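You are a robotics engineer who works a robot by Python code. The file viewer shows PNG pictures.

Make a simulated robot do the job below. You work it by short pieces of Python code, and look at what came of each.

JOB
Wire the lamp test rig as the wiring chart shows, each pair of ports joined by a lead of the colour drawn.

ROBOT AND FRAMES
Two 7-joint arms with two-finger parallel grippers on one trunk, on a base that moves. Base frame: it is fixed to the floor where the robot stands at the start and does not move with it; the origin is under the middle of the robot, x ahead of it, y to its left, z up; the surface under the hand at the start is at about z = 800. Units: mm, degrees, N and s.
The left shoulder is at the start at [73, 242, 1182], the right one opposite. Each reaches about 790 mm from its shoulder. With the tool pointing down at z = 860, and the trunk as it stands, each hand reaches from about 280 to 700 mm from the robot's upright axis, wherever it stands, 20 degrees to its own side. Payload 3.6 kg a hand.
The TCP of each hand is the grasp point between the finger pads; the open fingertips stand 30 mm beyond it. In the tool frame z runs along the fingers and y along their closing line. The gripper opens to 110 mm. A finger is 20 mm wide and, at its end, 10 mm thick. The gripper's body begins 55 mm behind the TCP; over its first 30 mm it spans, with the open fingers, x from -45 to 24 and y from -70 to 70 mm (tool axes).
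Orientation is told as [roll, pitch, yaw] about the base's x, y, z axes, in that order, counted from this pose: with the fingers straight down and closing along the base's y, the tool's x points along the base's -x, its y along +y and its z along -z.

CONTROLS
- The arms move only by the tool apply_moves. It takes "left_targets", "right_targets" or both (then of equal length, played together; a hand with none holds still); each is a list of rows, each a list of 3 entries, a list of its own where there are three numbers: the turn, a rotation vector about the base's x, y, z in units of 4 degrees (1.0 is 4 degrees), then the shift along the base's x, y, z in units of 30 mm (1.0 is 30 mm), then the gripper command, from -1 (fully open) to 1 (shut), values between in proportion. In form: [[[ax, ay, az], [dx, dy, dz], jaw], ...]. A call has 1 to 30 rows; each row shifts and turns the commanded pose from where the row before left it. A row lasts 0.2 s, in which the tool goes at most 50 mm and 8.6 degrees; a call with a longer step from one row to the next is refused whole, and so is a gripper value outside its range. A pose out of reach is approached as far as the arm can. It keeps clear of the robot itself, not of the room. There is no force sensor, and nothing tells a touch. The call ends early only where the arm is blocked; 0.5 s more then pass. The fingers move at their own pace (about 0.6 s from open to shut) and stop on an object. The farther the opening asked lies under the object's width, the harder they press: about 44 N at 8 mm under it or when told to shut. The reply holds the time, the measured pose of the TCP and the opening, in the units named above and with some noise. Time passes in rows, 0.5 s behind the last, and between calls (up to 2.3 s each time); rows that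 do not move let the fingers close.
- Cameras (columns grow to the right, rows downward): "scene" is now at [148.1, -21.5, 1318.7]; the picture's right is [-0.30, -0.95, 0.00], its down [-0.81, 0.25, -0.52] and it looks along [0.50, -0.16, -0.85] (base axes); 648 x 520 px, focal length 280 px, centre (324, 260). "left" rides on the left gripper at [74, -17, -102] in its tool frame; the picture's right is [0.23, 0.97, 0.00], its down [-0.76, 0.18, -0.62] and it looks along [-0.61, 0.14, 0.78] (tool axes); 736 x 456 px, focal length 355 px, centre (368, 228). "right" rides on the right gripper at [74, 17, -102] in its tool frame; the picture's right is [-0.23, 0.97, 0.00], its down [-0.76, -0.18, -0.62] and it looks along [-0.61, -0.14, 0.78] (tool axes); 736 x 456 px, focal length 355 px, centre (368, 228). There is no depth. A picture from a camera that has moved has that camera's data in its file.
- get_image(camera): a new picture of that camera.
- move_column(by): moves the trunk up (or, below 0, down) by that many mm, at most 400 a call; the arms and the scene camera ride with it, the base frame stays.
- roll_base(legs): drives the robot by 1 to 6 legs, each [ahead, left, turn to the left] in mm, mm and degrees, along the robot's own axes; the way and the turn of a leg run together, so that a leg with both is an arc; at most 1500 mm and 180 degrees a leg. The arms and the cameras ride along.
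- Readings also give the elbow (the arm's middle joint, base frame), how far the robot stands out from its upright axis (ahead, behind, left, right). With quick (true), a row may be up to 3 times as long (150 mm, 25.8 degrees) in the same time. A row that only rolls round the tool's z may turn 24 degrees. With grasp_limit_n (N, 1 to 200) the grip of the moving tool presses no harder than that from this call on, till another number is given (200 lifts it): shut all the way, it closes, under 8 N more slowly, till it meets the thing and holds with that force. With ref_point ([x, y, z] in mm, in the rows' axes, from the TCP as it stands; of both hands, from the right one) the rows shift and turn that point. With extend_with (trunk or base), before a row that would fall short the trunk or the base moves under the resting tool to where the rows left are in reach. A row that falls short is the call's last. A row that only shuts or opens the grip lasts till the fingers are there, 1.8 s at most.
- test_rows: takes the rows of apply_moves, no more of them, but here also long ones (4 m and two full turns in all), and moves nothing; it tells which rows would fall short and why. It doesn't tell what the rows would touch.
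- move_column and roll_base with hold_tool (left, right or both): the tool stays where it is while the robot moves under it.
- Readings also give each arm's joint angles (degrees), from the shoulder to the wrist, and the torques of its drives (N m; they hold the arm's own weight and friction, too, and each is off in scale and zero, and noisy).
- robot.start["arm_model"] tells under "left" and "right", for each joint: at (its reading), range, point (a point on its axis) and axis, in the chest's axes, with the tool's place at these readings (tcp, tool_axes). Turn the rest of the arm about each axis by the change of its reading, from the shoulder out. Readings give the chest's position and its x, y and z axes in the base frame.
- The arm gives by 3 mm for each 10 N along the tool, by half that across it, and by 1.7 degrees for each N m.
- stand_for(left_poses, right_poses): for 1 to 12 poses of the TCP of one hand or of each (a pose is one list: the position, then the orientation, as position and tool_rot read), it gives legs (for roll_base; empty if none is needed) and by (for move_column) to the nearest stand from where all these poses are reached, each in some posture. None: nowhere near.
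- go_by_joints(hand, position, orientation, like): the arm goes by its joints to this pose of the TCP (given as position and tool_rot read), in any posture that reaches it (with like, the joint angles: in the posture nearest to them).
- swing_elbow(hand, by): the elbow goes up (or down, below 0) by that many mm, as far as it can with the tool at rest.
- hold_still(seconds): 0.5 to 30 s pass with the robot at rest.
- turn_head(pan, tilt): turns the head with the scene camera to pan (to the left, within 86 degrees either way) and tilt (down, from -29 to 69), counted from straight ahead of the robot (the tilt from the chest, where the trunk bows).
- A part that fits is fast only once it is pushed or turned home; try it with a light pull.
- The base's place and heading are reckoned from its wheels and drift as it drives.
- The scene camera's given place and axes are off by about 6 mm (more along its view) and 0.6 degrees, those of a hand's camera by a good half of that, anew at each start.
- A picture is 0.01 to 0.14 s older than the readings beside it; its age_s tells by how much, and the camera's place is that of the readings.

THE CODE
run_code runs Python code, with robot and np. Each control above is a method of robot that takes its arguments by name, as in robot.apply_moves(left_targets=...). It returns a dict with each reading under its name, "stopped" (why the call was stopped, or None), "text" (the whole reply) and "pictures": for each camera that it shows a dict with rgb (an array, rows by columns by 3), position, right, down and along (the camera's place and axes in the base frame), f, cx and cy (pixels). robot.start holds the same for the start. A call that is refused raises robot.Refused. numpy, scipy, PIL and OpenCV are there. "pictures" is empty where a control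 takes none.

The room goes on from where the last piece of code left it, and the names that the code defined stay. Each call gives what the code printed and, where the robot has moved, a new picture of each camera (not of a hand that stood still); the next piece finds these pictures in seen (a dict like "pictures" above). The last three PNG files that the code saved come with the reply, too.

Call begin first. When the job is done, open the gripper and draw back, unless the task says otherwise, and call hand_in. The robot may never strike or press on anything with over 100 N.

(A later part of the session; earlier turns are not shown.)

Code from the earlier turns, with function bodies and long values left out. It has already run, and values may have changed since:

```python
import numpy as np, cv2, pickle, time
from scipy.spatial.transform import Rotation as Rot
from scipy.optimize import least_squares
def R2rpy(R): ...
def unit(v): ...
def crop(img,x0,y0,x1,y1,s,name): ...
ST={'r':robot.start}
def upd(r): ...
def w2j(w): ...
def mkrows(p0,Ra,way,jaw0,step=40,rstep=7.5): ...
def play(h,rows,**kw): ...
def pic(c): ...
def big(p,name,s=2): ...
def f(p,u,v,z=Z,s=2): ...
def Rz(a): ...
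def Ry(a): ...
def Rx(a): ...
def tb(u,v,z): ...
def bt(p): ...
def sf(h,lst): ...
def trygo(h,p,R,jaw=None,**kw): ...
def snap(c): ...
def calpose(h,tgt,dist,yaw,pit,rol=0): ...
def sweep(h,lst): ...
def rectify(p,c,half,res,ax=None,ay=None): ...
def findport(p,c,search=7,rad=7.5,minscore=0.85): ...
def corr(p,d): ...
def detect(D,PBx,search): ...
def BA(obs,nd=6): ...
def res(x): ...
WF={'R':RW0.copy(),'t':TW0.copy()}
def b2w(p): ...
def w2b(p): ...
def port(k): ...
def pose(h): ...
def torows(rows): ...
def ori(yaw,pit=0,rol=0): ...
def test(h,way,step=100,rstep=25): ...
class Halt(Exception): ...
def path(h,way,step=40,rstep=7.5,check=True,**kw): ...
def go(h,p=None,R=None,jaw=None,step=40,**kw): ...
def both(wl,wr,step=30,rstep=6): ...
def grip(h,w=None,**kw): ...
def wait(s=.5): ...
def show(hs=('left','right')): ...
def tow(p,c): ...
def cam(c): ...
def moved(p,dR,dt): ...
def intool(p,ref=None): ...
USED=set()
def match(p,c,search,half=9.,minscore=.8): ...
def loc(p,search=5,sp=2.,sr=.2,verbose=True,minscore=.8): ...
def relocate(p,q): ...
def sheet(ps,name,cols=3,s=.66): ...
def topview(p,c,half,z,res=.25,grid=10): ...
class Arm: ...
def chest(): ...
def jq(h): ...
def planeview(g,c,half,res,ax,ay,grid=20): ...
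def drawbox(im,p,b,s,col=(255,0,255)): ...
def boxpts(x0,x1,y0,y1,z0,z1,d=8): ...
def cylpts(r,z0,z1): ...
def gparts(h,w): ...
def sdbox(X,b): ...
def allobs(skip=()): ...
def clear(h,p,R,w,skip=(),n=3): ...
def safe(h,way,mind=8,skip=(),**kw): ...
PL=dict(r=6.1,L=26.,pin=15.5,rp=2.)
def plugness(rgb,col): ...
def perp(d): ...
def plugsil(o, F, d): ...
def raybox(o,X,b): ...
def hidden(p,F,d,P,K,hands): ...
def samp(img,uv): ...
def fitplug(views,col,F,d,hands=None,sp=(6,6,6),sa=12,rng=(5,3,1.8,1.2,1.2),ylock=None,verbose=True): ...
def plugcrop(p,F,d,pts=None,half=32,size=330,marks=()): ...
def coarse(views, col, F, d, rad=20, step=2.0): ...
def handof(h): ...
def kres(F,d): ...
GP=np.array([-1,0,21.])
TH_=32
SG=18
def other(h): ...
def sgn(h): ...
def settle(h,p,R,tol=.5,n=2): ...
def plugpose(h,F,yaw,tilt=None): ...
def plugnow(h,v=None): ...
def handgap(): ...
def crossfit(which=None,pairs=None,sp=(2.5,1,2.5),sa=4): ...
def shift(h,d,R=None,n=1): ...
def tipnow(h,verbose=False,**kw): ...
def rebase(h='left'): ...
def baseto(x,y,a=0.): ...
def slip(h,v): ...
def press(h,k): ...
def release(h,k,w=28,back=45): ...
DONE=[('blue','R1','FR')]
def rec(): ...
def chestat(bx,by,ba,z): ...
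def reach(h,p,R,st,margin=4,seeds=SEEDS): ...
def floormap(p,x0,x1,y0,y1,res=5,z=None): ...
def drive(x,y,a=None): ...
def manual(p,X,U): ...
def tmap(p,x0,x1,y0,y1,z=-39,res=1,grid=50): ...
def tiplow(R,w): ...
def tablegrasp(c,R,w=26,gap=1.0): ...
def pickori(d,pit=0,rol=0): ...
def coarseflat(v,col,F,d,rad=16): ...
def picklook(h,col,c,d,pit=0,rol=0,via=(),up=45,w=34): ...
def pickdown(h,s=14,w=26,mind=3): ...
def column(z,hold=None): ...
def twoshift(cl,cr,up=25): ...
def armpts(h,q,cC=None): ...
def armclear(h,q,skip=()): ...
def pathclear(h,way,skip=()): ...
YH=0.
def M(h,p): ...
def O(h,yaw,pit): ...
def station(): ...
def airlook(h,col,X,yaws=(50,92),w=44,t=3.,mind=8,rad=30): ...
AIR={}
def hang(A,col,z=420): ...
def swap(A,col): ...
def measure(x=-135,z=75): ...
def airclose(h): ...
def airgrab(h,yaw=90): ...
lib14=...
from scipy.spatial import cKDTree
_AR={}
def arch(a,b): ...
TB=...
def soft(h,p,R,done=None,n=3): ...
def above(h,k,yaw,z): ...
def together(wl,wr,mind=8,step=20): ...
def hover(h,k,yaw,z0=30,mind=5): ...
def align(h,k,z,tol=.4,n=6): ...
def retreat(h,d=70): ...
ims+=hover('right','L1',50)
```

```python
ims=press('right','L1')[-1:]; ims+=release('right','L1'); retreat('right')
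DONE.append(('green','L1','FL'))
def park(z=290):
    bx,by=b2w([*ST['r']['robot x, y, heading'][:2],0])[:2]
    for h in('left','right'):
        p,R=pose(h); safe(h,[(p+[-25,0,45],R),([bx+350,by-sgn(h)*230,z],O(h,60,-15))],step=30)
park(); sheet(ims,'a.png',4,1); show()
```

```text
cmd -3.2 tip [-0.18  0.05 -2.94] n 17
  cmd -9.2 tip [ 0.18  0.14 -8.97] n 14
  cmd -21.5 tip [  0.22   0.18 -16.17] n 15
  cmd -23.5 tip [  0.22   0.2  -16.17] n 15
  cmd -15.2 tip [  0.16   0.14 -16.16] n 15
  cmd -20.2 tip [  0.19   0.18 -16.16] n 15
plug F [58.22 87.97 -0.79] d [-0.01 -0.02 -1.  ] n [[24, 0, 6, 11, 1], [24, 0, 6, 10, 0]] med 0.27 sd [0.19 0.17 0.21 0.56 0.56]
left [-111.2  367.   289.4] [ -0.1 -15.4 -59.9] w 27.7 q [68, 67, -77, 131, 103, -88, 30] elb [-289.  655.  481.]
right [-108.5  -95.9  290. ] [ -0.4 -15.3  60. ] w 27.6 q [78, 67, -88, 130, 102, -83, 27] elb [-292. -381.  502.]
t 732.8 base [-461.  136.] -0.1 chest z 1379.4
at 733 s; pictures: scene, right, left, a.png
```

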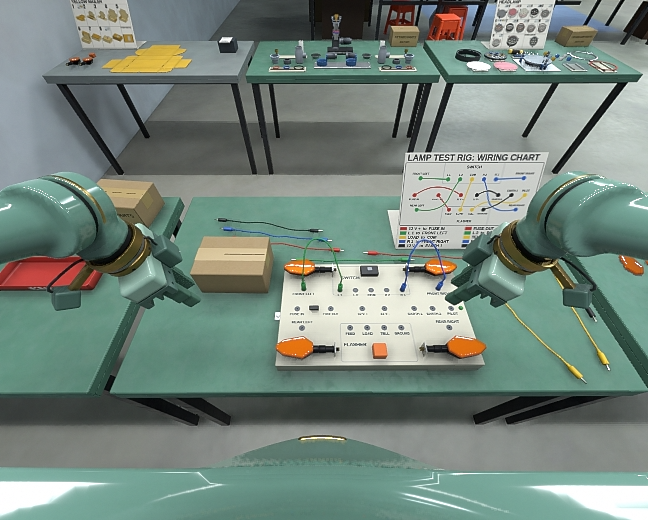

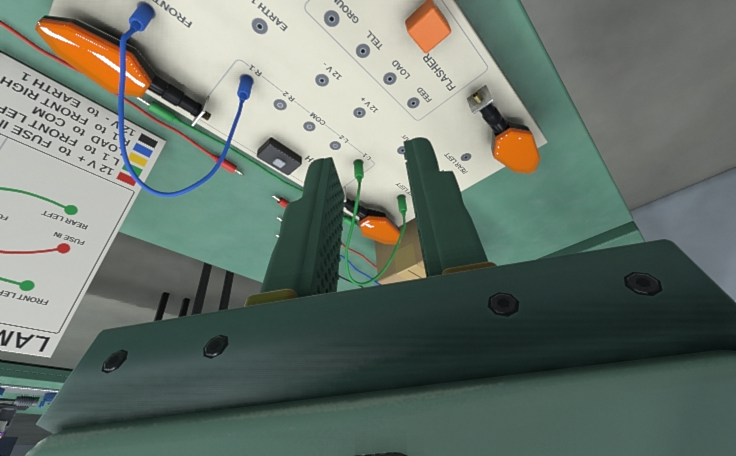

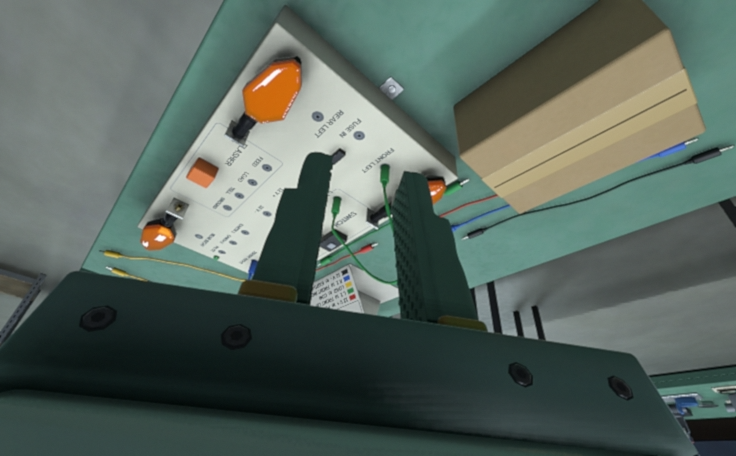

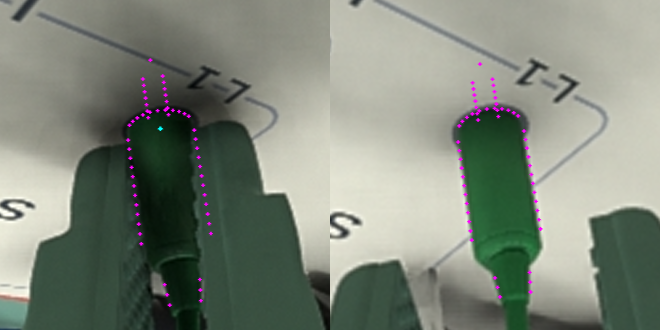

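```python
REST=dict(r1=('red','FIN','VP'),k1=('black','VM','E1'),r2=('red','FOUT','FEED'),k2=('black','GND','E2'),y1=('yellow','COM','LOAD'),y2=('yellow','TELL','PILOT'),g2=('green','RL','L2'),b2=('blue','R2','RR'))
ALL={**REST,'d0':DONE[0],'d1':DONE[1]}
dt=np.array([np.sin(np.radians(TH_)),0,np.cos(np.radians(TH_))]); Ft=GP+SG*dt
YAWS=list(range(-180,180,15))
def nomp(k,yaw,z=0):
    R=ori(yaw,-TH_); return port(k)+[0,0,z]-R@Ft,R
CL={};HARD={}
for nm,(c,a,b) in REST.items():
    for k in(a,b):
        for y in YAWS:
            h='left' if y<0 else 'right'; p,R=nomp(k,y)
            HARD[k,y]=clear(h,p,R,26,skip=('rig','table')+tuple('plug'+u for u in USED))[0][0]
            for m,l in ALL.items():
                if m!=nm: CL[k,y,m]=min(soft(h,p+[0,0,z],R,[l],1)[0][0] for z in(0,25,50,90))
def best(k,S):
    o=[(min([30]+[CL[k,y,m] for m in S])-abs(y)/40,y) for y in YAWS if HARD[k,y]>4]
    return max(o)
import functools
@functools.lru_cache(None)
def dp(S):
    rem=[m for m in REST if m not in S]
    if not rem: return 0,()
    o=[]
    for m in rem:
        bs=[best(k,S) for k in REST[m][1:]]; c,seq=dp(frozenset(S|{m}))
        o.append((c+sum(np.exp(-b[0]/10) for b in bs),((m,[(k,b[1],round(b[0])) for k,b in zip(REST[m][1:],bs)]),)+seq))
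    return min(o,key=lambda t:t[0])
c,seq=dp(frozenset({'d0','d1'})); print(c)
for s in seq: print(s)
def table(order):
    S={'d0','d1'}
    for m in order:
        for k in REST[m][1:]: print(m,k.ljust(5),' '.join(('%3d'%min([99]+[CL[k,y,j] for j in S]) if HARD[k,y]>4 else '  x') for y in YAWS))
        S.add(m)
print(' '*8,' '.join('%3d'%(y//15) for y in YAWS)); table([s[0] for s in seq])
```

```text
1.8071993545003195
('r2', [('FOUT', 0, 30), ('FEED', 0, 30)])
('r1', [('FIN', 0, 30), ('VP', 75, 28)])
('g2', [('RL', 0, 30), ('L2', 120, 20)])
('y1', [('COM', -180, 12), ('LOAD', 90, 24)])
('k1', [('VM', 45, 25), ('E1', 0, 30)])
('k2', [('GND', 0, 30), ('E2', 60, 24)])
('y2', [('TELL', 0, 15), ('PILOT', 75, 28)])
('b2', [('R2', -180, 10), ('RR', 0, 29)])
         -12 -11 -10  -9  -8  -7  -6  -5  -4  -3  -2  -1   0   1   2   3   4   5   6   7   8   9  10  11
r2 FOUT  -19 -20 -21 -20 -17 -11   3  13  23  36  51  50  45  38  34  33  26  10   1  -8 -19 -20 -20 -20
r2 FEED   -3 -10  -8  -6  13  38  56  64  75  84  88  93  99  99  95  89  85  84  69  58  32  19  18  16
r1 FIN   -16 -21   x   x   4  19  34  33  35  41  47  50  38  27  19   6 -12 -18 -16 -14 -16 -19 -19 -19
r1 VP     -1  -9  -7 -16 -17 -15 -17 -21 -19 -18 -19 -20 -19 -12   0   8  20  32  17  14 -13   6  21  12
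g2 RL    -21 -22 -17  -9  -3   7  19   x   x   x   x   x  42   x   x   x   x   x -14 -15 -19 -18 -21 -21
g2 L2     14   6  -2 -10 -17 -18 -19 -18 -19 -19 -22 -19 -19 -21 -18  -9  -3   7  -2  -1  23  17  12  13
y1 COM    16  15   2  -5 -13 -20 -15 -15 -17 -22 -14 -11 -12  -3   8   4  -6 -10 -12 -12  -6   4  14  15
y1 LOAD  -21 -18 -17 -19 -22 -20 -20 -20 -14  -7  -2   5  11  11   9  11  17  23  26  26  14   0  -7 -15
k1 VM    -18 -21 -19 -20 -20 -15 -17 -18 -18 -16 -14 -20  -8   3  12  26  21  13   1 -12 -17 -16  -7 -13
k1 E1    -19 -21 -18 -21 -17 -14 -13 -14  -1  20  33  38  45  49  48  36  23  12   3 -11 -17 -20 -20 -21
k2 GND   -21 -18 -19 -21 -18 -19 -18  -5  -7   5  19  28  38  41  40  30  17   6  -2 -16 -21 -19 -19 -19
k2 E2    -18 -19 -22 -20 -22 -18 -19 -18 -22 -12  -2   7  16  14  13  18  25  13   5  -5 -17 -16 -22 -19
y2 TELL  -22 -21 -20 -21 -21 -20 -17 -13 -10  -6   1  11  15   9   0  -8 -15 -18 -20 -19 -20 -21 -20 -22
y2 PILOT   x   x   x -19 -18 -21 -20 -20 -20 -16   x   x   x   x   x   x  29  34  34  24   8   x   x   x
b2 R2     14  11   1  -7 -10 -15 -19 -19 -17 -21 -20 -20 -19 -21 -19 -17 -18 -18 -19 -18 -17 -10  -2   6
b2 RR    -20 -18 -21 -18 -19 -21 -22   x   x   x   x   x  29   x   x   x   x   x  17   9   1  -5 -12 -16
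at 733 s; pictures: none, as the robot has not moved
```

```python
def archclear(h):
    X=armpts(h,jq(h)); A=np.vstack([arch(a,b) for c,a,b in DONE]); return round(cKDTree(A).query(X)[0].min()-48)
baseto(-400,-170); column(1190,'both'); rebase('left'); show()
ims=[picklook('left','red',(219,-28),(.06,1),via=[([100,20,260],ori(-80,0)),([215,-28,230],ori(-93,0))])]
sheet(ims,'a.png',4,1); show('left'); print(archclear('left'),armclear('left',jq('left')))
```

```text
loc left n 30 med px 0.03 d [ 0.11 -1.03 -0.4  -0.03 -0.16 -0.19] sd [0.7  0.37 0.37]
left [-51.8  59.6 289.4] [  0.1 -15.1 -59.5] w 27.7 q [105, 68, -66, 134, 149, -116, 50] elb [-191.  351.  371.]
right [ -47.6 -404.4  291.6] [ -0.3 -15.2  60.2] w 27.6 q [113, 68, -76, 133, 147, -110, 44] elb [-199. -694.  385.]
t 738.9 base [-402. -177.] -0.3 chest z 1190.6
coarse 1.00 [ 0.5 -1.   0. ]
plug F [222.01 -13.31 -38.77] d [0.05 0.99 0.09] n [[24, 10, 6, 6, 1]] med 0.17 sd [0.09 0.11 0.15 1.34 0.37]
left [219.8 -29.   31.6] [  0.    0.2 -93.5] w 33.7 q [75, 11, -63, 48, 94, -110, -26] elb [-37. 103. 234.]
t 743.3 base [-402. -177.] -0.3 chest z 1190.9
51 (91.4, 'arm', 'chart7')
at 743 s; pictures: scene, right, left, a.png
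```

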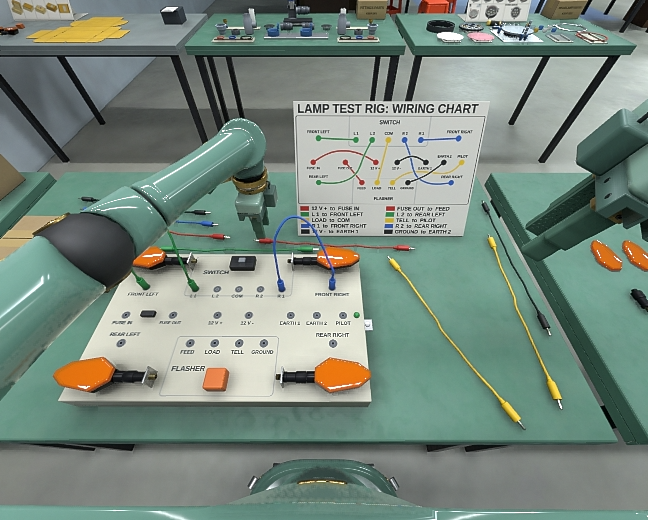

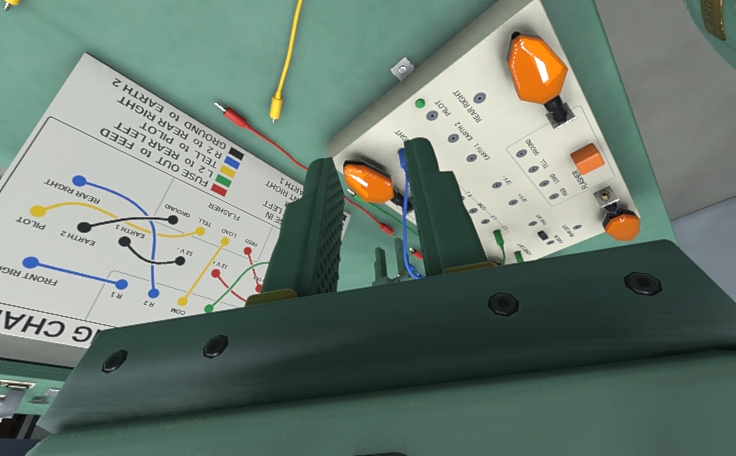

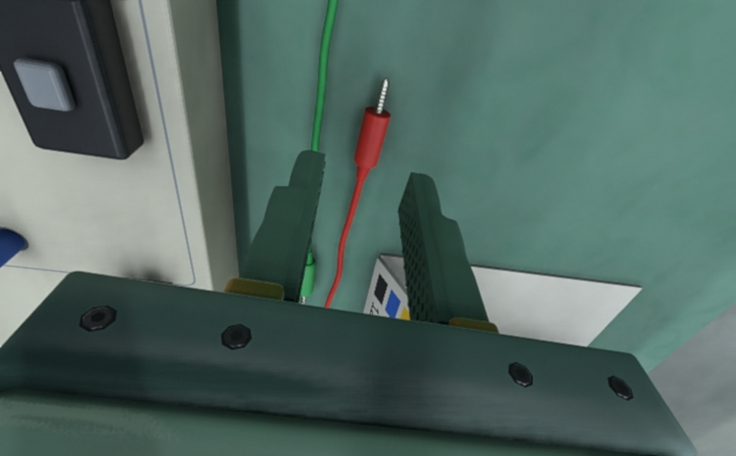

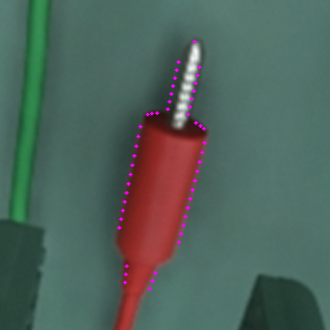

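```python
def carry(A,col):
    B=other(A)
    column(1520); wait(1)
    bx,by=b2w([*ST['r']['robot x, y, heading'][:2],0])[:2]; a=ST['r']['robot x, y, heading'][2]-Rot.from_matrix(WF['R']).as_euler('xyz',degrees=True)[2]; a=(a+180)%360-180
    Tm=lambda p:np.array([bx,by,0])+Rz(a)@(np.array(p)-[-560,YH,0])
    safe(A,[(Tm(M(A,(0,85,575))),Rz(a)@O(A,90,-8))],step=15)
    baseto(-560,YH,0)
    safe(B,[(M(B,(-30,230,400)),O(B,60,-20))]); safe(A,[(M(A,(0,85,560)),O(A,90,-8))],step=15); wait(2)
    column(1380); rebase(A)
    return hang(A,col)
ims=[pickdown('left',w=20)]
R=pose('left')[1]
safe('left',[([220,-28,60],R,None,12),([212,-45,200],R),([200,-40,300],R)],step=18,mind=1)
ims+=carry('left','red'); sheet(ims,'a.png',4,1); show()
```

```text
[(28.6, 'body', 'switch'), (40.2, 'body', 'chart2')]
miss [0.42 1.4  0.72]
width 10.6
loc left n 27 med px 0.03 d [ 3.27  0.54 -0.44 -0.05  0.14 -0.11] sd [2.58 1.91 1.27]
coarse [ 5.  -5.   7.5] score 0.99
plug F [-148.68   -1.79   89.76] d [ 0. -0. -1.] n [[24, 8, 6, 11, 1], [24, 8, 3, 11, 1]] med 0.35 sd [0.12 0.16 0.15 0.5  0.36]
left [-149.4   86.8  420.5] [  0.   -8.  -89.8] w 10.6 q [89, 30, -74, 106, 135, -120, 28] elb [-244.  376.  536.]
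right [-152.2  -48.1  168.9] [  0.3 -32.   91.8] w 44.0 q [67, 34, -96, 96, 100, -53, -22] elb [-286. -388.  423.]
t 781.7 base [-562.    3.] -0.6 chest z 1384.0
at 782 s; pictures: scene, right, left, a.png
```

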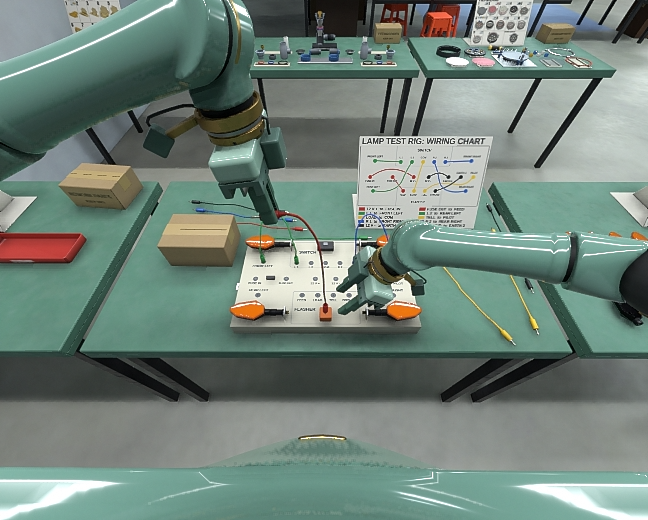

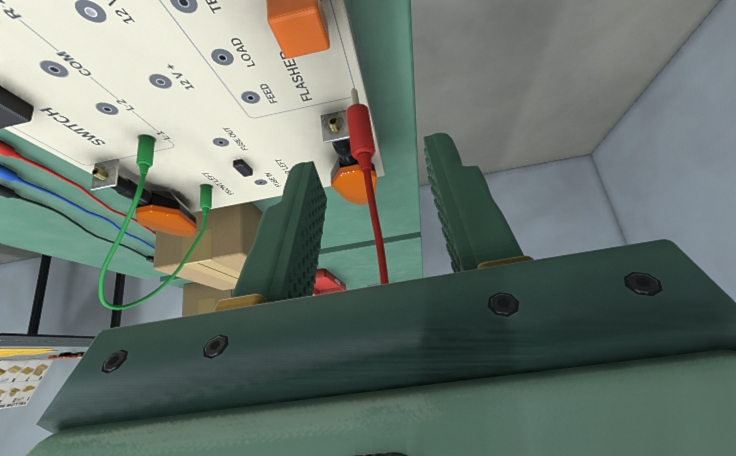

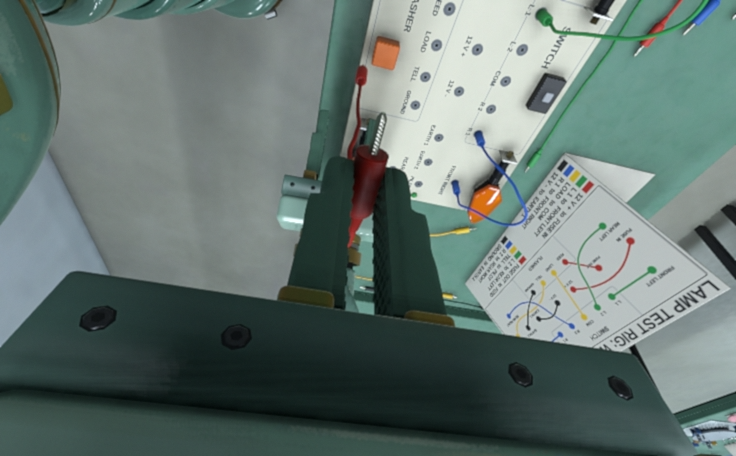

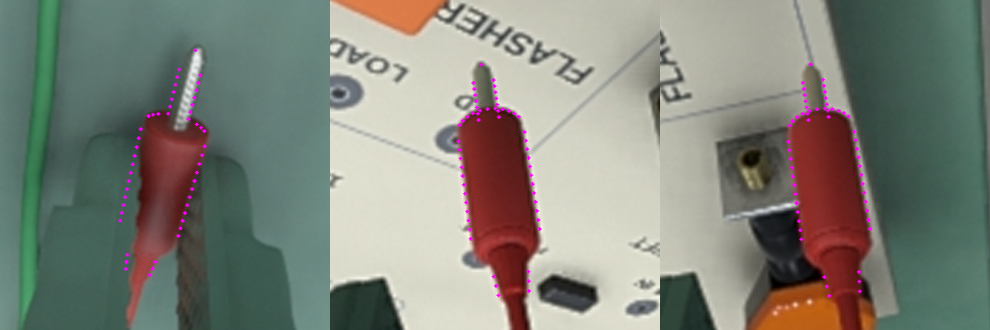

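```python
PL['r']=6.35
_coarse=coarse
def checkair(h):
    col,F,d,vs=AIR[h]; n=[int((t[3]&(t[5]==0)).sum()) for t in fitplug.T]
    if min(n)<12 or d[2]>-.93: sheet([plugcrop(v,F,d) for v in vs],'a.png',4,1); raise Halt('doubtful fit')
def regrip(A,col):
    B=other(A); ims=airgrab(B); ims+=swap(A,col)[-1:]; checkair(A); ims+=airgrab(A); ims=measure(); return ims
ims=regrip('left','red'); sheet(ims,'a.png',4,1)
```

```text
before closing [-2.08  1.3   3.21]
width 10.4
coarse [ 2.5 10.  -7.5] score 0.99
plug F [-150.3    17.98   87.47] d [ 0.01 -0.15 -0.99] n [[24, 6, 6, 11, 1], [24, 6, 6, 11, 0]] med 0.32 sd [0.12 0.17 0.19 0.49 0.4 ]
before closing [0.66 0.04 2.58]
width 10.8
loc left n 21 med px 0.04 d [-0.49 -0.23  0.04  0.   -0.01  0.05] sd [0.11 0.13 0.15]
loc right n 21 med px 0.04 d [ 0.22 -1.1   0.29  0.09  0.12  0.02] sd [0.12 0.15 0.14]
plug F [ 6.1   0.53 41.67] d [0.52 0.   0.86] n [[3, 10, 3, 11, 1], [16, 12, 5, 11, 1]] med 0.25 sd [0.08 0.08 0.08 0.31 0.39]
right tip [14.47  0.54 55.53] theta 31.1
plug F [ 8.36  0.31 39.07] d [0.54 0.   0.84] n [[2, 10, 3, 11, 1], [11, 12, 4, 10, 1]] med 0.23 sd [0.07 0.08 0.08 0.31 0.38]
left tip [17.14  0.37 52.69] theta 32.8
at 813 s; pictures: scene, right, left, a.png
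```

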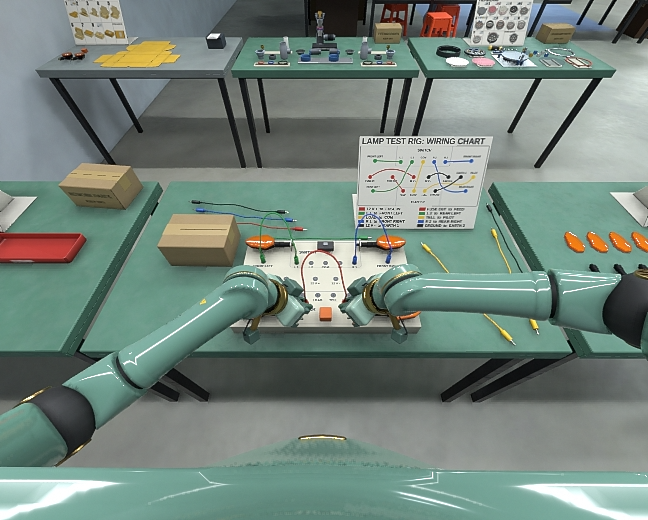

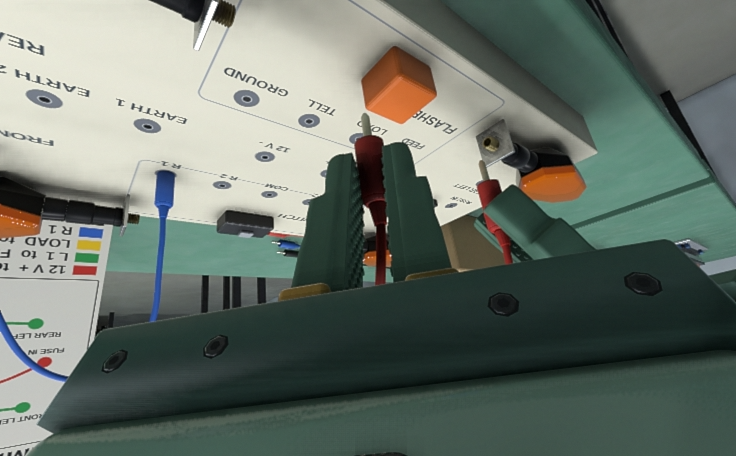

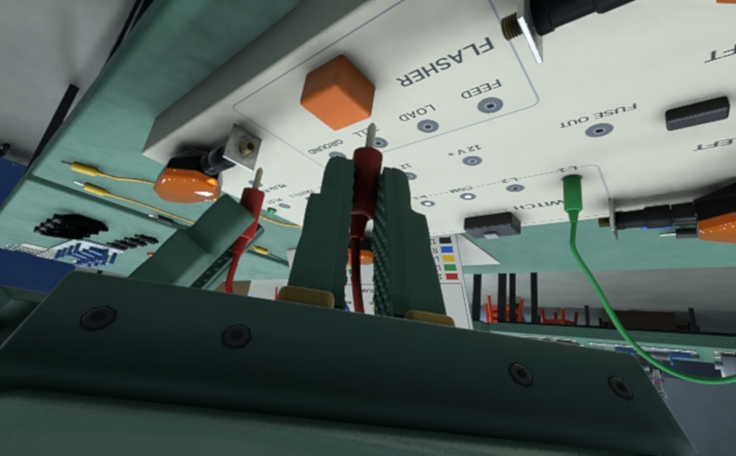

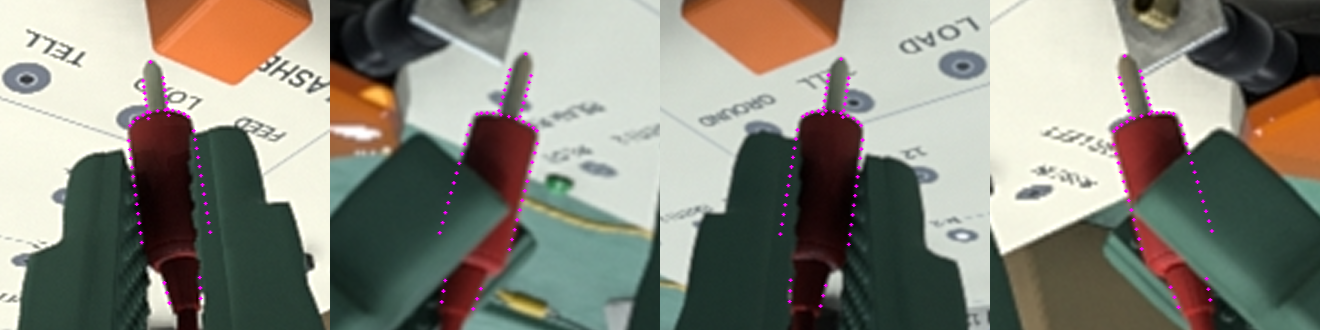

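```python
baseto(-510,80); rebase()
together([above('left','FOUT',-45,65)],[plugpose('right',[-60,10,80],35)]); print(handgap())
ims=hover('left','FOUT',-45); print(handgap())
ims+=press('left','FOUT')[-2:]; ims+=release('left','FOUT'); retreat('left',90)
sheet(ims,'a.png',4,1)
```

```text
loc left n 28 med px 0.04 d [-1.26 -1.19 -0.25  0.04  0.01  0.02] sd [0.12 0.09 0.1 ]
71.95556058644935
clear at seat [(9.4, 'finger', 'fuse'), (21.9, 'cam', 'lampRL'), (37.7, 'cam', 'stemRL')] [(43, 'body', 'L1-FL'), (50, 'finger', 'L1-FL'), (67, 'wrist', 'L1-FL')]
 align FOUT tries 4 err [-0.04 -0.   -0.15] tilt [-0.    0.12] n 22 sd [0.06 0.04 0.05]
64.97316527937937
  cmd -3.2 tip [-0.07  0.37 -3.41] n 19
  cmd -9.2 tip [-0.08  0.27 -8.29] n 19
  cmd -21.5 tip [  0.11   0.11 -15.98] n 19
  cmd -23.5 tip [  0.14   0.09 -15.99] n 18
  cmd -15.0 tip [  0.06   0.15 -15.95] n 19
  cmd -20.0 tip [  0.12   0.11 -15.97] n 19
plug F [  0.35 114.93  -0.09] d [ 0.01 -0.01 -1.  ] n [[24, 2, 6, 8, 1], [24, 2, 6, 6, 1]] med 0.22 sd [0.25 0.19 0.24 0.46 0.54]
at 834 s; pictures: scene, right, left, a.png
```

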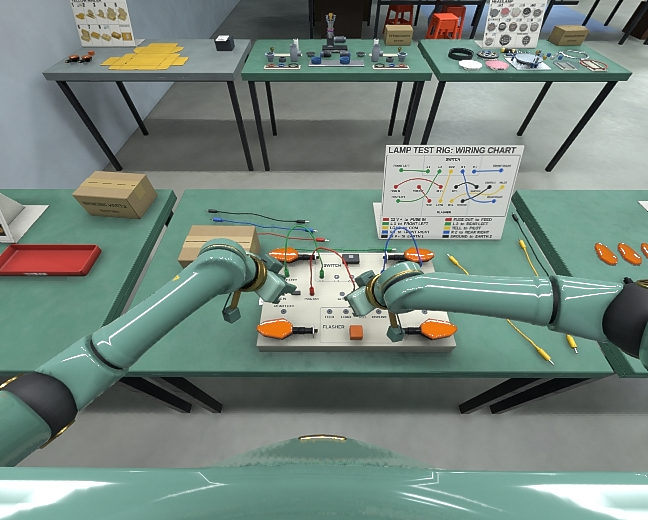

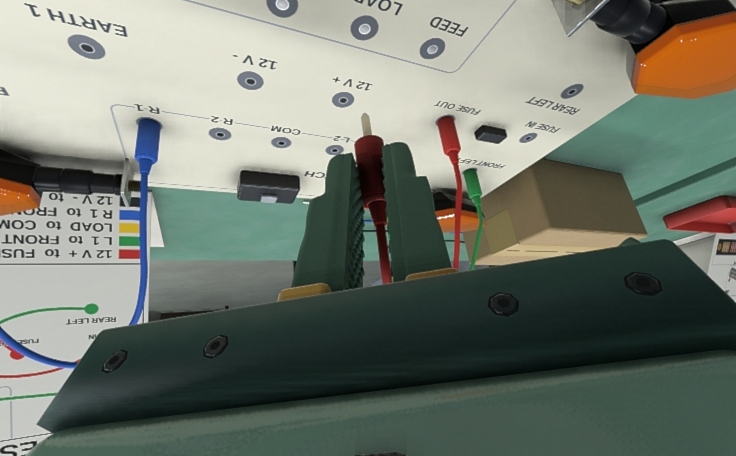

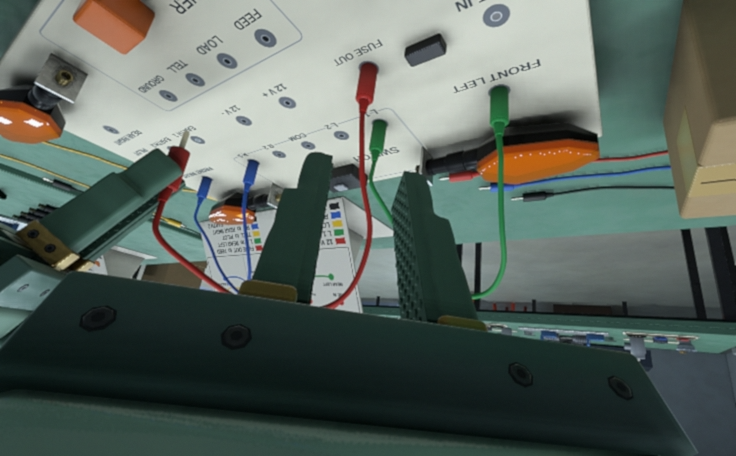

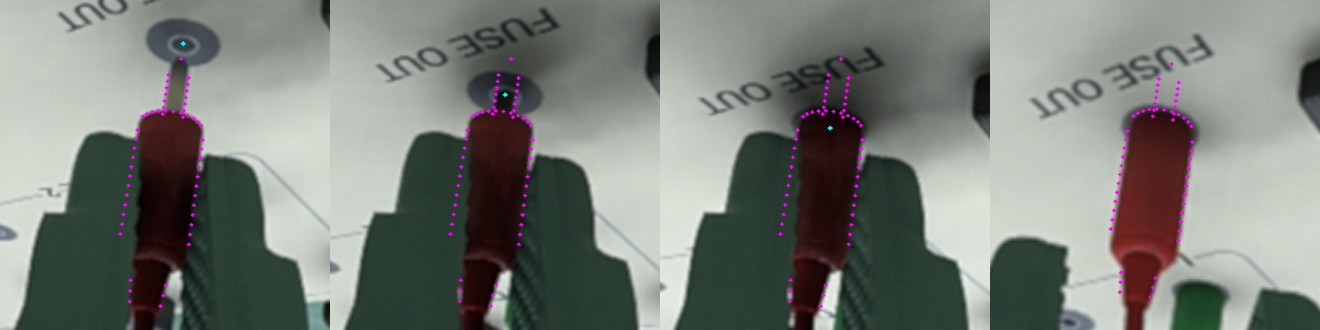

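```python
safe('left',[([-140,300,230],O('left',55,-20))])
ims=hover('right','FEED',15)
ims+=press('right','FEED')[-2:]; ims+=release('right','FEED'); retreat('right',70)
DONE.append(('red','FOUT','FEED')); park(); sheet(ims,'a.png',4,1); show()
```

```text
clear at seat [(19.4, 'finger', 'stemRL'), (31.6, 'finger', 'flasher'), (33.4, 'body', 'stemRL')] [(107, 'finger', 'L1-FL'), (124, 'body', 'L1-FL'), (152, 'body', 'R1-FR')]
 align FEED tries 5 err [-0.36  0.02  0.48] tilt [-0.06  0.09] n 30 sd [0.04 0.05 0.04]
  cmd -3.2 tip [ 0.34  0.42 -2.1 ] n 31
  cmd -9.2 tip [ 0.33  0.12 -7.28] n 29
  cmd -21.5 tip [  0.5    0.13 -16.34] n 22
  cmd -23.5 tip [  0.53   0.14 -16.36] n 22
  cmd -15.4 tip [  0.43   0.12 -16.35] n 23
  cmd -20.4 tip [  0.48   0.13 -16.36] n 22
plug F [-55.    65.99   0.07] d [ 0.  0. -1.] n [[24, 5, 6, 11, 1], [24, 3, 6, 8, 1]] med 0.17 sd [0.19 0.07 0.18 0.25 0.94]
left [-159.2  313.8  293. ] [ -0.3 -15.  -60.2] w 28.0 q [41, 60, -44, 130, 107, -108, 33] elb [-351.  585.  415.]
right [-157.2 -148.3  288.4] [  0.  -15.   59.9] w 27.6 q [67, 66, -76, 130, 102, -89, 29] elb [-340. -434.  480.]
t 856.1 base [-508.   83.] -0.4 chest z 1383.5
at 856 s; pictures: scene, right, left, a.png
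```

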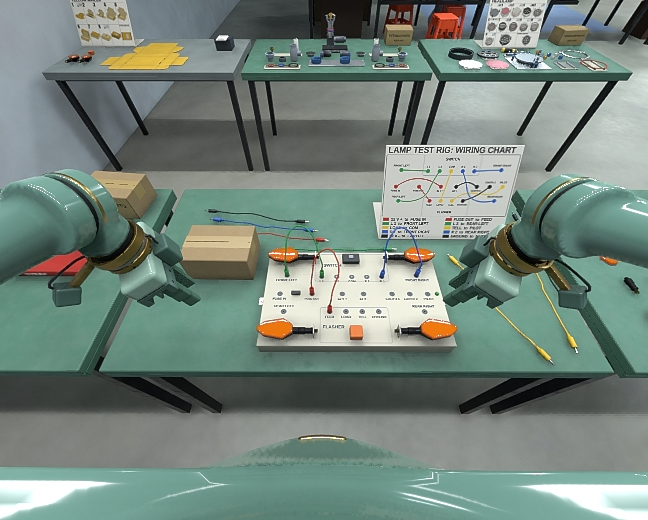

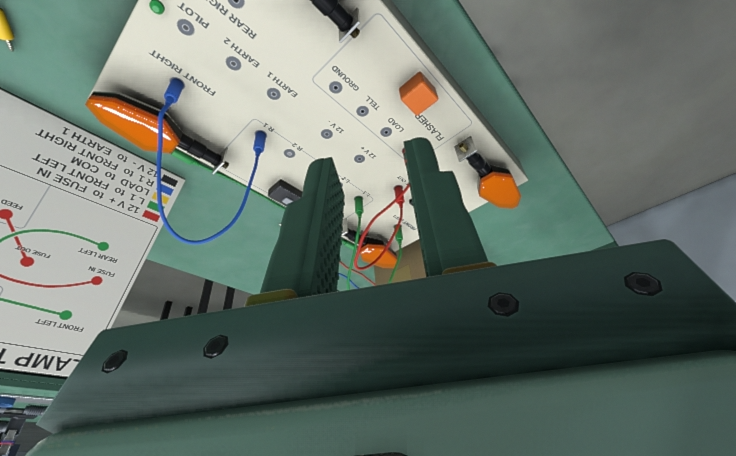

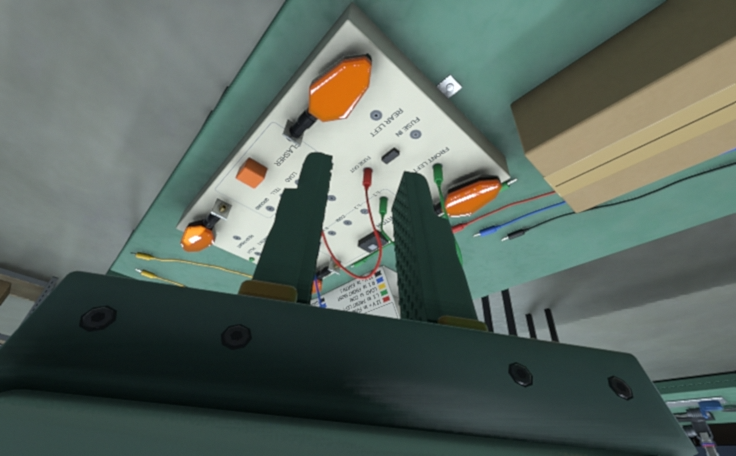

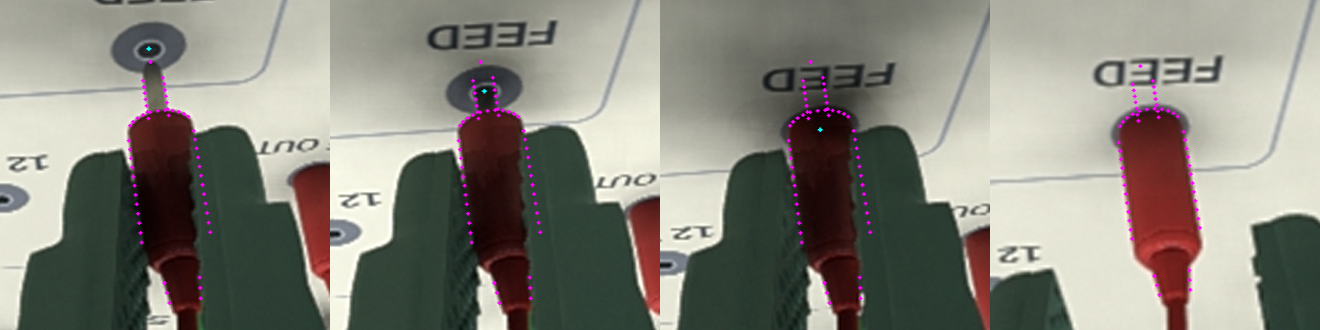

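```python
baseto(-395,245); column(1190,'both'); rebase('right'); 
ims=[picklook('right','red',(240,95),(-.16,-1),via=[([100,30,270],ori(75,0)),([235,95,230],ori(81,0))])]
sheet(ims,'a.png',4,1); show('right'); print(archclear('right'),armclear('right',jq('right')))
```

```text
loc right n 18 med px 0.02 d [ 1.84  1.51  0.35  0.07  0.1  -0.03] sd [0.98 0.84 0.55]
coarse 1.00 [-1.   0.5  0. ]
plug F [237.56  80.68 -38.76] d [-0.1  -0.99  0.1 ] n [[24, 13, 6, 6, 1]] med 0.12 sd [0.07 0.12 0.15 1.4  0.32]
right [241.1  93.5  32.5] [ 0.1 -0.  81.1] w 33.8 q [79, 9, -68, 41, 97, -106, -19] elb [-28. -19. 250.]
t 865.5 base [-395.  245.] 0.3 chest z 1185.2
76 (142.5, 'arm', 'stemFL')
at 865 s; pictures: scene, right, left, a.png
```

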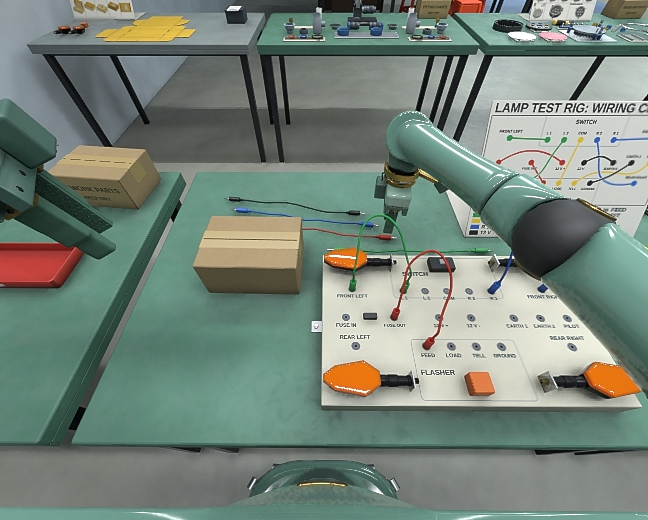

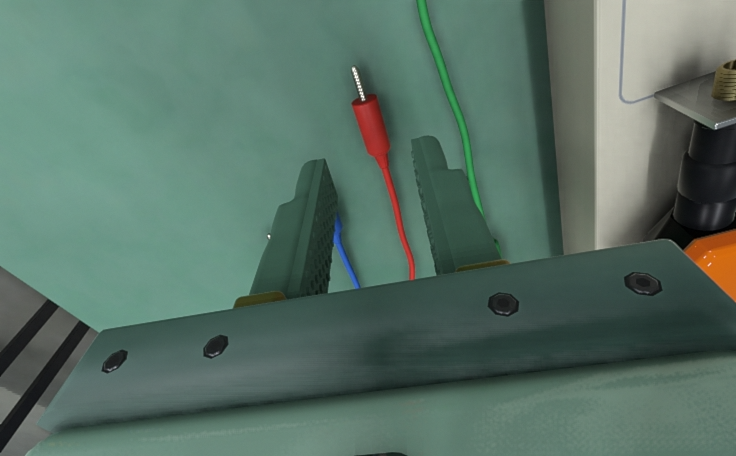

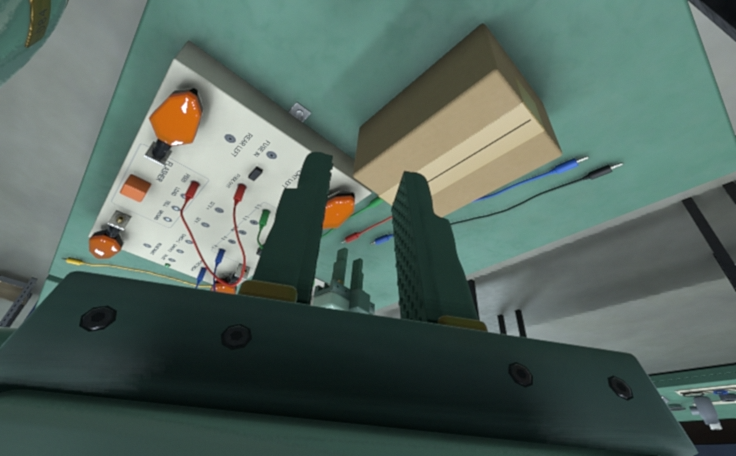

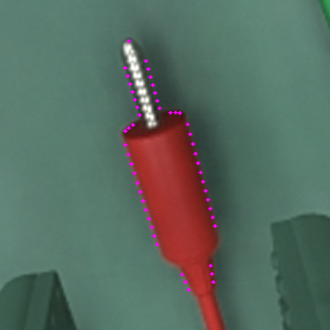

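```python
ims=[pickdown('right',w=24)]
R=pose('right')[1]
safe('right',[([239,95,60],R,None,12),([232,100,200],R),([222,100,300],R)],step=18,mind=1)
ims+=carry('right','red'); sheet(ims,'a.png',4,1); checkair('left')
```

```text
[(47.1, 'body', 'stemFL'), (51.4, 'body', 'rig')]
miss [0.05 1.04 1.37]
width 10.9
Traceback (most recent call last):
  File "code80", line 5, in <module>
    ims+=carry('right','red'); sheet(ims,'a.png',4,1); checkair('left')
         ~~~~~^^^^^^^^^^^^^^^
  File "code75", line 7, in carry
    safe(A,[(Tm(M(A,(0,85,575))),Rz(a)@O(A,90,-8))],step=15)
    ~~~~^^^^^^^^^^^^^^^^^^^^^^^^^^^^^^^^^^^^^^^^^^^^^^^^^^^^
Halt: right hand would fall short: row 2, 3 (row 2: joint 5 at its end (1 is at the shoulder); short by 16.0 mm and 1.0 degrees; another posture of the arm reaches the last pose; with extend_with the robot looks for a place from which the rows are in reach)
at 878 s; pictures: scene, right, left
```

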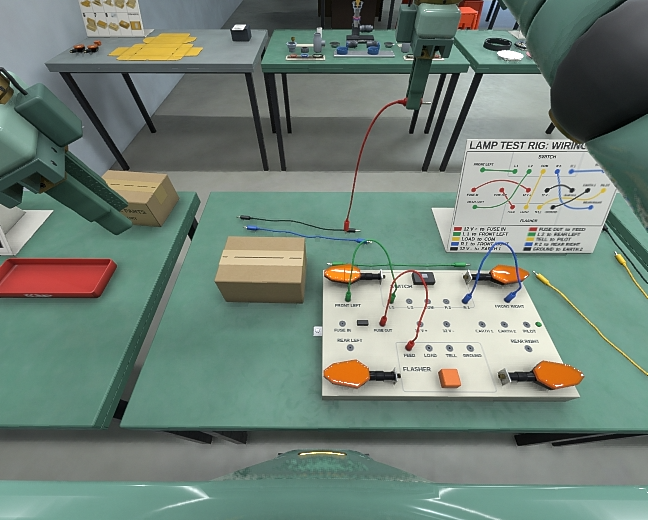

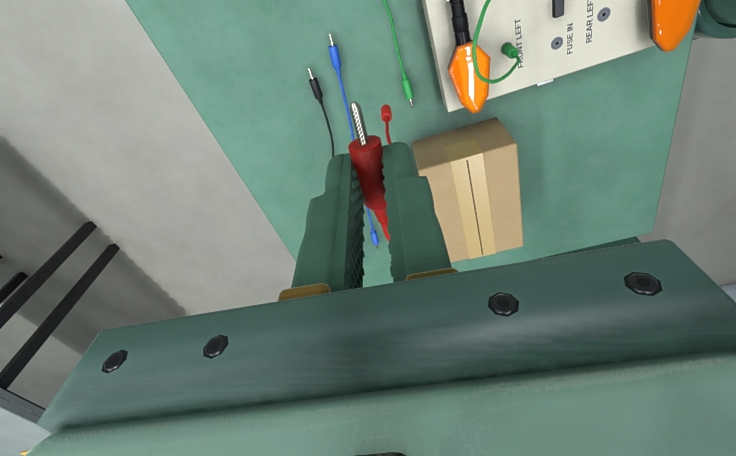

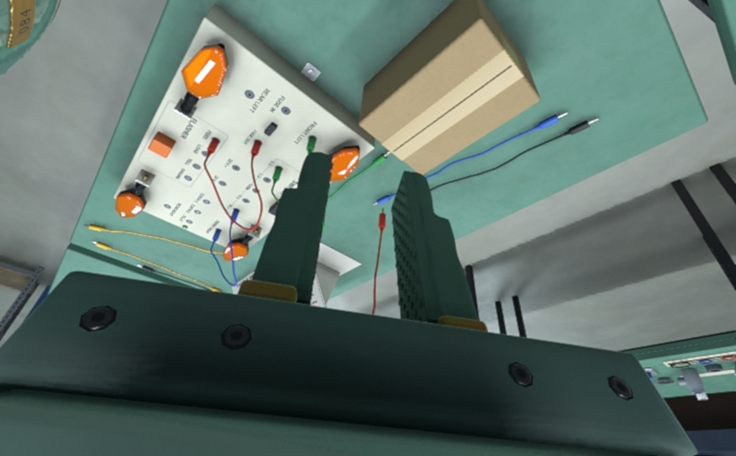

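```python
show()
def carry(A,col):
    B=other(A)
    column(1520); wait(1)
    bx,by=b2w([*ST['r']['robot x, y, heading'][:2],0])[:2]; a=ST['r']['robot x, y, heading'][2]-Rot.from_matrix(WF['R']).as_euler('xyz',degrees=True)[2]; a=(a+180)%360-180
    Tm=lambda p:np.array([bx,by,0])+Rz(a)@(np.array(p)-[-560,YH,0])
    p,R=pose(A)
    if p[2]>575: safe(A,[([p[0],p[1],565],R@Ry(10))],step=15)
    safe(A,[(Tm(M(A,(0,85,565))),Rz(a)@O(A,90,-8))],step=15)
    baseto(-560,YH,0)
    safe(B,[(M(B,(-30,230,400)),O(B,60,-20))]); safe(A,[(M(A,(0,85,560)),O(A,90,-8))],step=15); wait(2)
    column(1380); rebase(A)
    return hang(A,col)
print(R2rpy(pose('right')[1]@Ry(10)))
ims=carry('right','red'); sheet(ims,'a.png',4,1); checkair('left'); show()
```

```text
left [-45.4 480.3 394.9] [ -0.1 -15.1 -60. ] w 28.0 q [85, 61, -50, 128, 152, -130, 57] elb [-181.  748.  437.]
right [223.3  98.9 404.4] [-0.1  0.1 84.2] w 10.9 q [105, 1, -69, 22, 126, -138, -11] elb [-46.  27. 511.]
t 876.9 base [-395.  245.] 0.3 chest z 1290.9
[-0.14 10.07 84.2 ]
Traceback (most recent call last):
  File "code81", line 16, in <module>
    ims=carry('right','red'); sheet(ims,'a.png',4,1); checkair('left'); show()
  File "code81", line 10, in carry
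    safe(A,[(Tm(M(A,(0,85,565))),Rz(a)@O(A,90,-8))],step=15)
    ~~~~^^^^^^^^^^^^^^^^^^^^^^^^^^^^^^^^^^^^^^^^^^^^^^^^^^^^
Halt: right hand would fall short: row 3 (row 3: joint 5 at its end (1 is at the shoulder); short by 71.0 mm and 3.0 degrees; another posture of the arm reaches the last pose; with extend_with the robot looks for a place from which the rows are in reach)
at 880 s; pictures: scene, right, left
```

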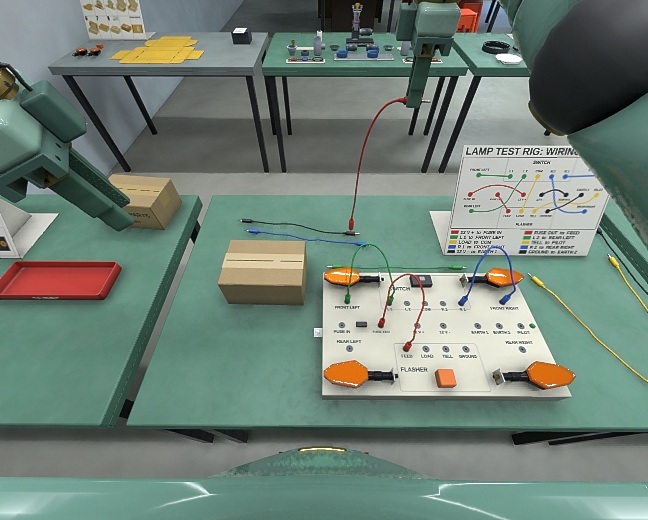

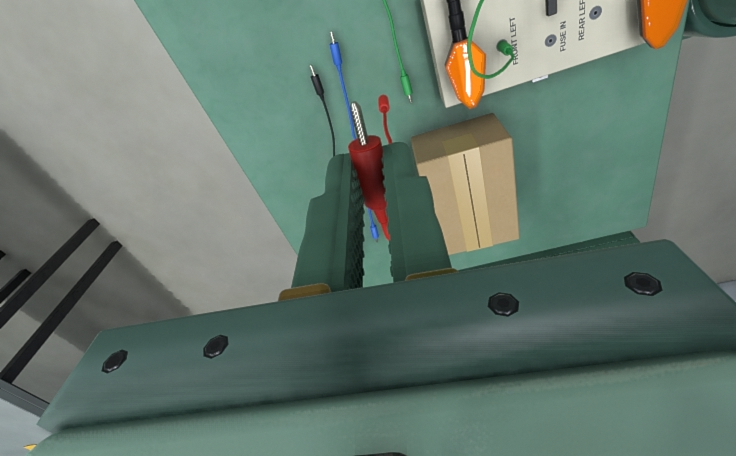

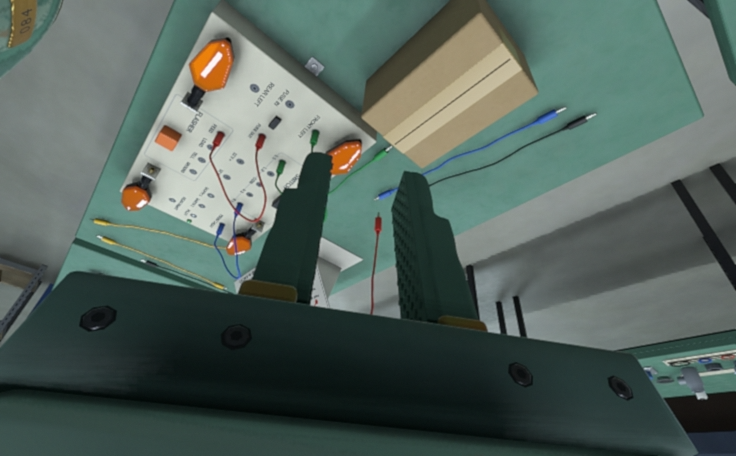

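```python
def carry(A,col):
    B=other(A)
    for i in range(4):
        column(1520)
        if abs(ST['r']['chest position'][2]-1520)<20: break
        p,R=pose(A); c,_=chest(); u=unit([c[0]-p[0],c[1]-p[1],0]); safe(A,[(p+u*25,R)],step=10)
    else: raise Halt('trunk short')
    wait(1)
    bx,by=b2w([*ST['r']['robot x, y, heading'][:2],0])[:2]; a=ST['r']['robot x, y, heading'][2]-Rot.from_matrix(WF['R']).as_euler('xyz',degrees=True)[2]; a=(a+180)%360-180
    Tm=lambda p:np.array([bx,by,0])+Rz(a)@(np.array(p)-[-560,YH,0])
    p,R=pose(A)
    if p[2]>575: safe(A,[([p[0],p[1],565],R)],step=15)
    safe(A,[(Tm(M(A,(0,85,565))),Rz(a)@O(A,90,-8))],step=15)
    baseto(-560,YH,0)
    safe(B,[(M(B,(-30,230,400)),O(B,60,-20))]); safe(A,[(M(A,(0,85,560)),O(A,90,-8))],step=15); wait(2)
    column(1380); rebase(A)
    return hang(A,col)
ims=carry('right','red'); sheet(ims,'a.png',4,1); checkair('left'); show()
```

```text
loc right n 22 med px 0.02 d [ 0.48 -1.24  2.06 -0.07  0.1   0.07] sd [1.25 1.14 0.96]
coarse [2.5 7.5 7.5] score 0.98
plug F [-150.63    1.59   86.76] d [-0.02 -0.01 -1.  ] n [[24, 10, 6, 11, 1], [24, 10, 5, 11, 1]] med 0.30 sd [0.1  0.15 0.12 0.49 0.34]
left [-150.2   46.4  171.5] [ -0.4 -32.3 -91.5] w 43.7 q [55, 32, -77, 95, 97, -69, -19] elb [-312.  385.  375.]
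right [-149.4  -84.5  418.9] [-0.2 -8.4 90.1] w 10.9 q [98, 31, -85, 104, 134, -107, 18] elb [-256. -380.  570.]
t 915.9 base [-569.   -3.] 0.3 chest z 1380.4
at 916 s; pictures: scene, right, left, a.png
```

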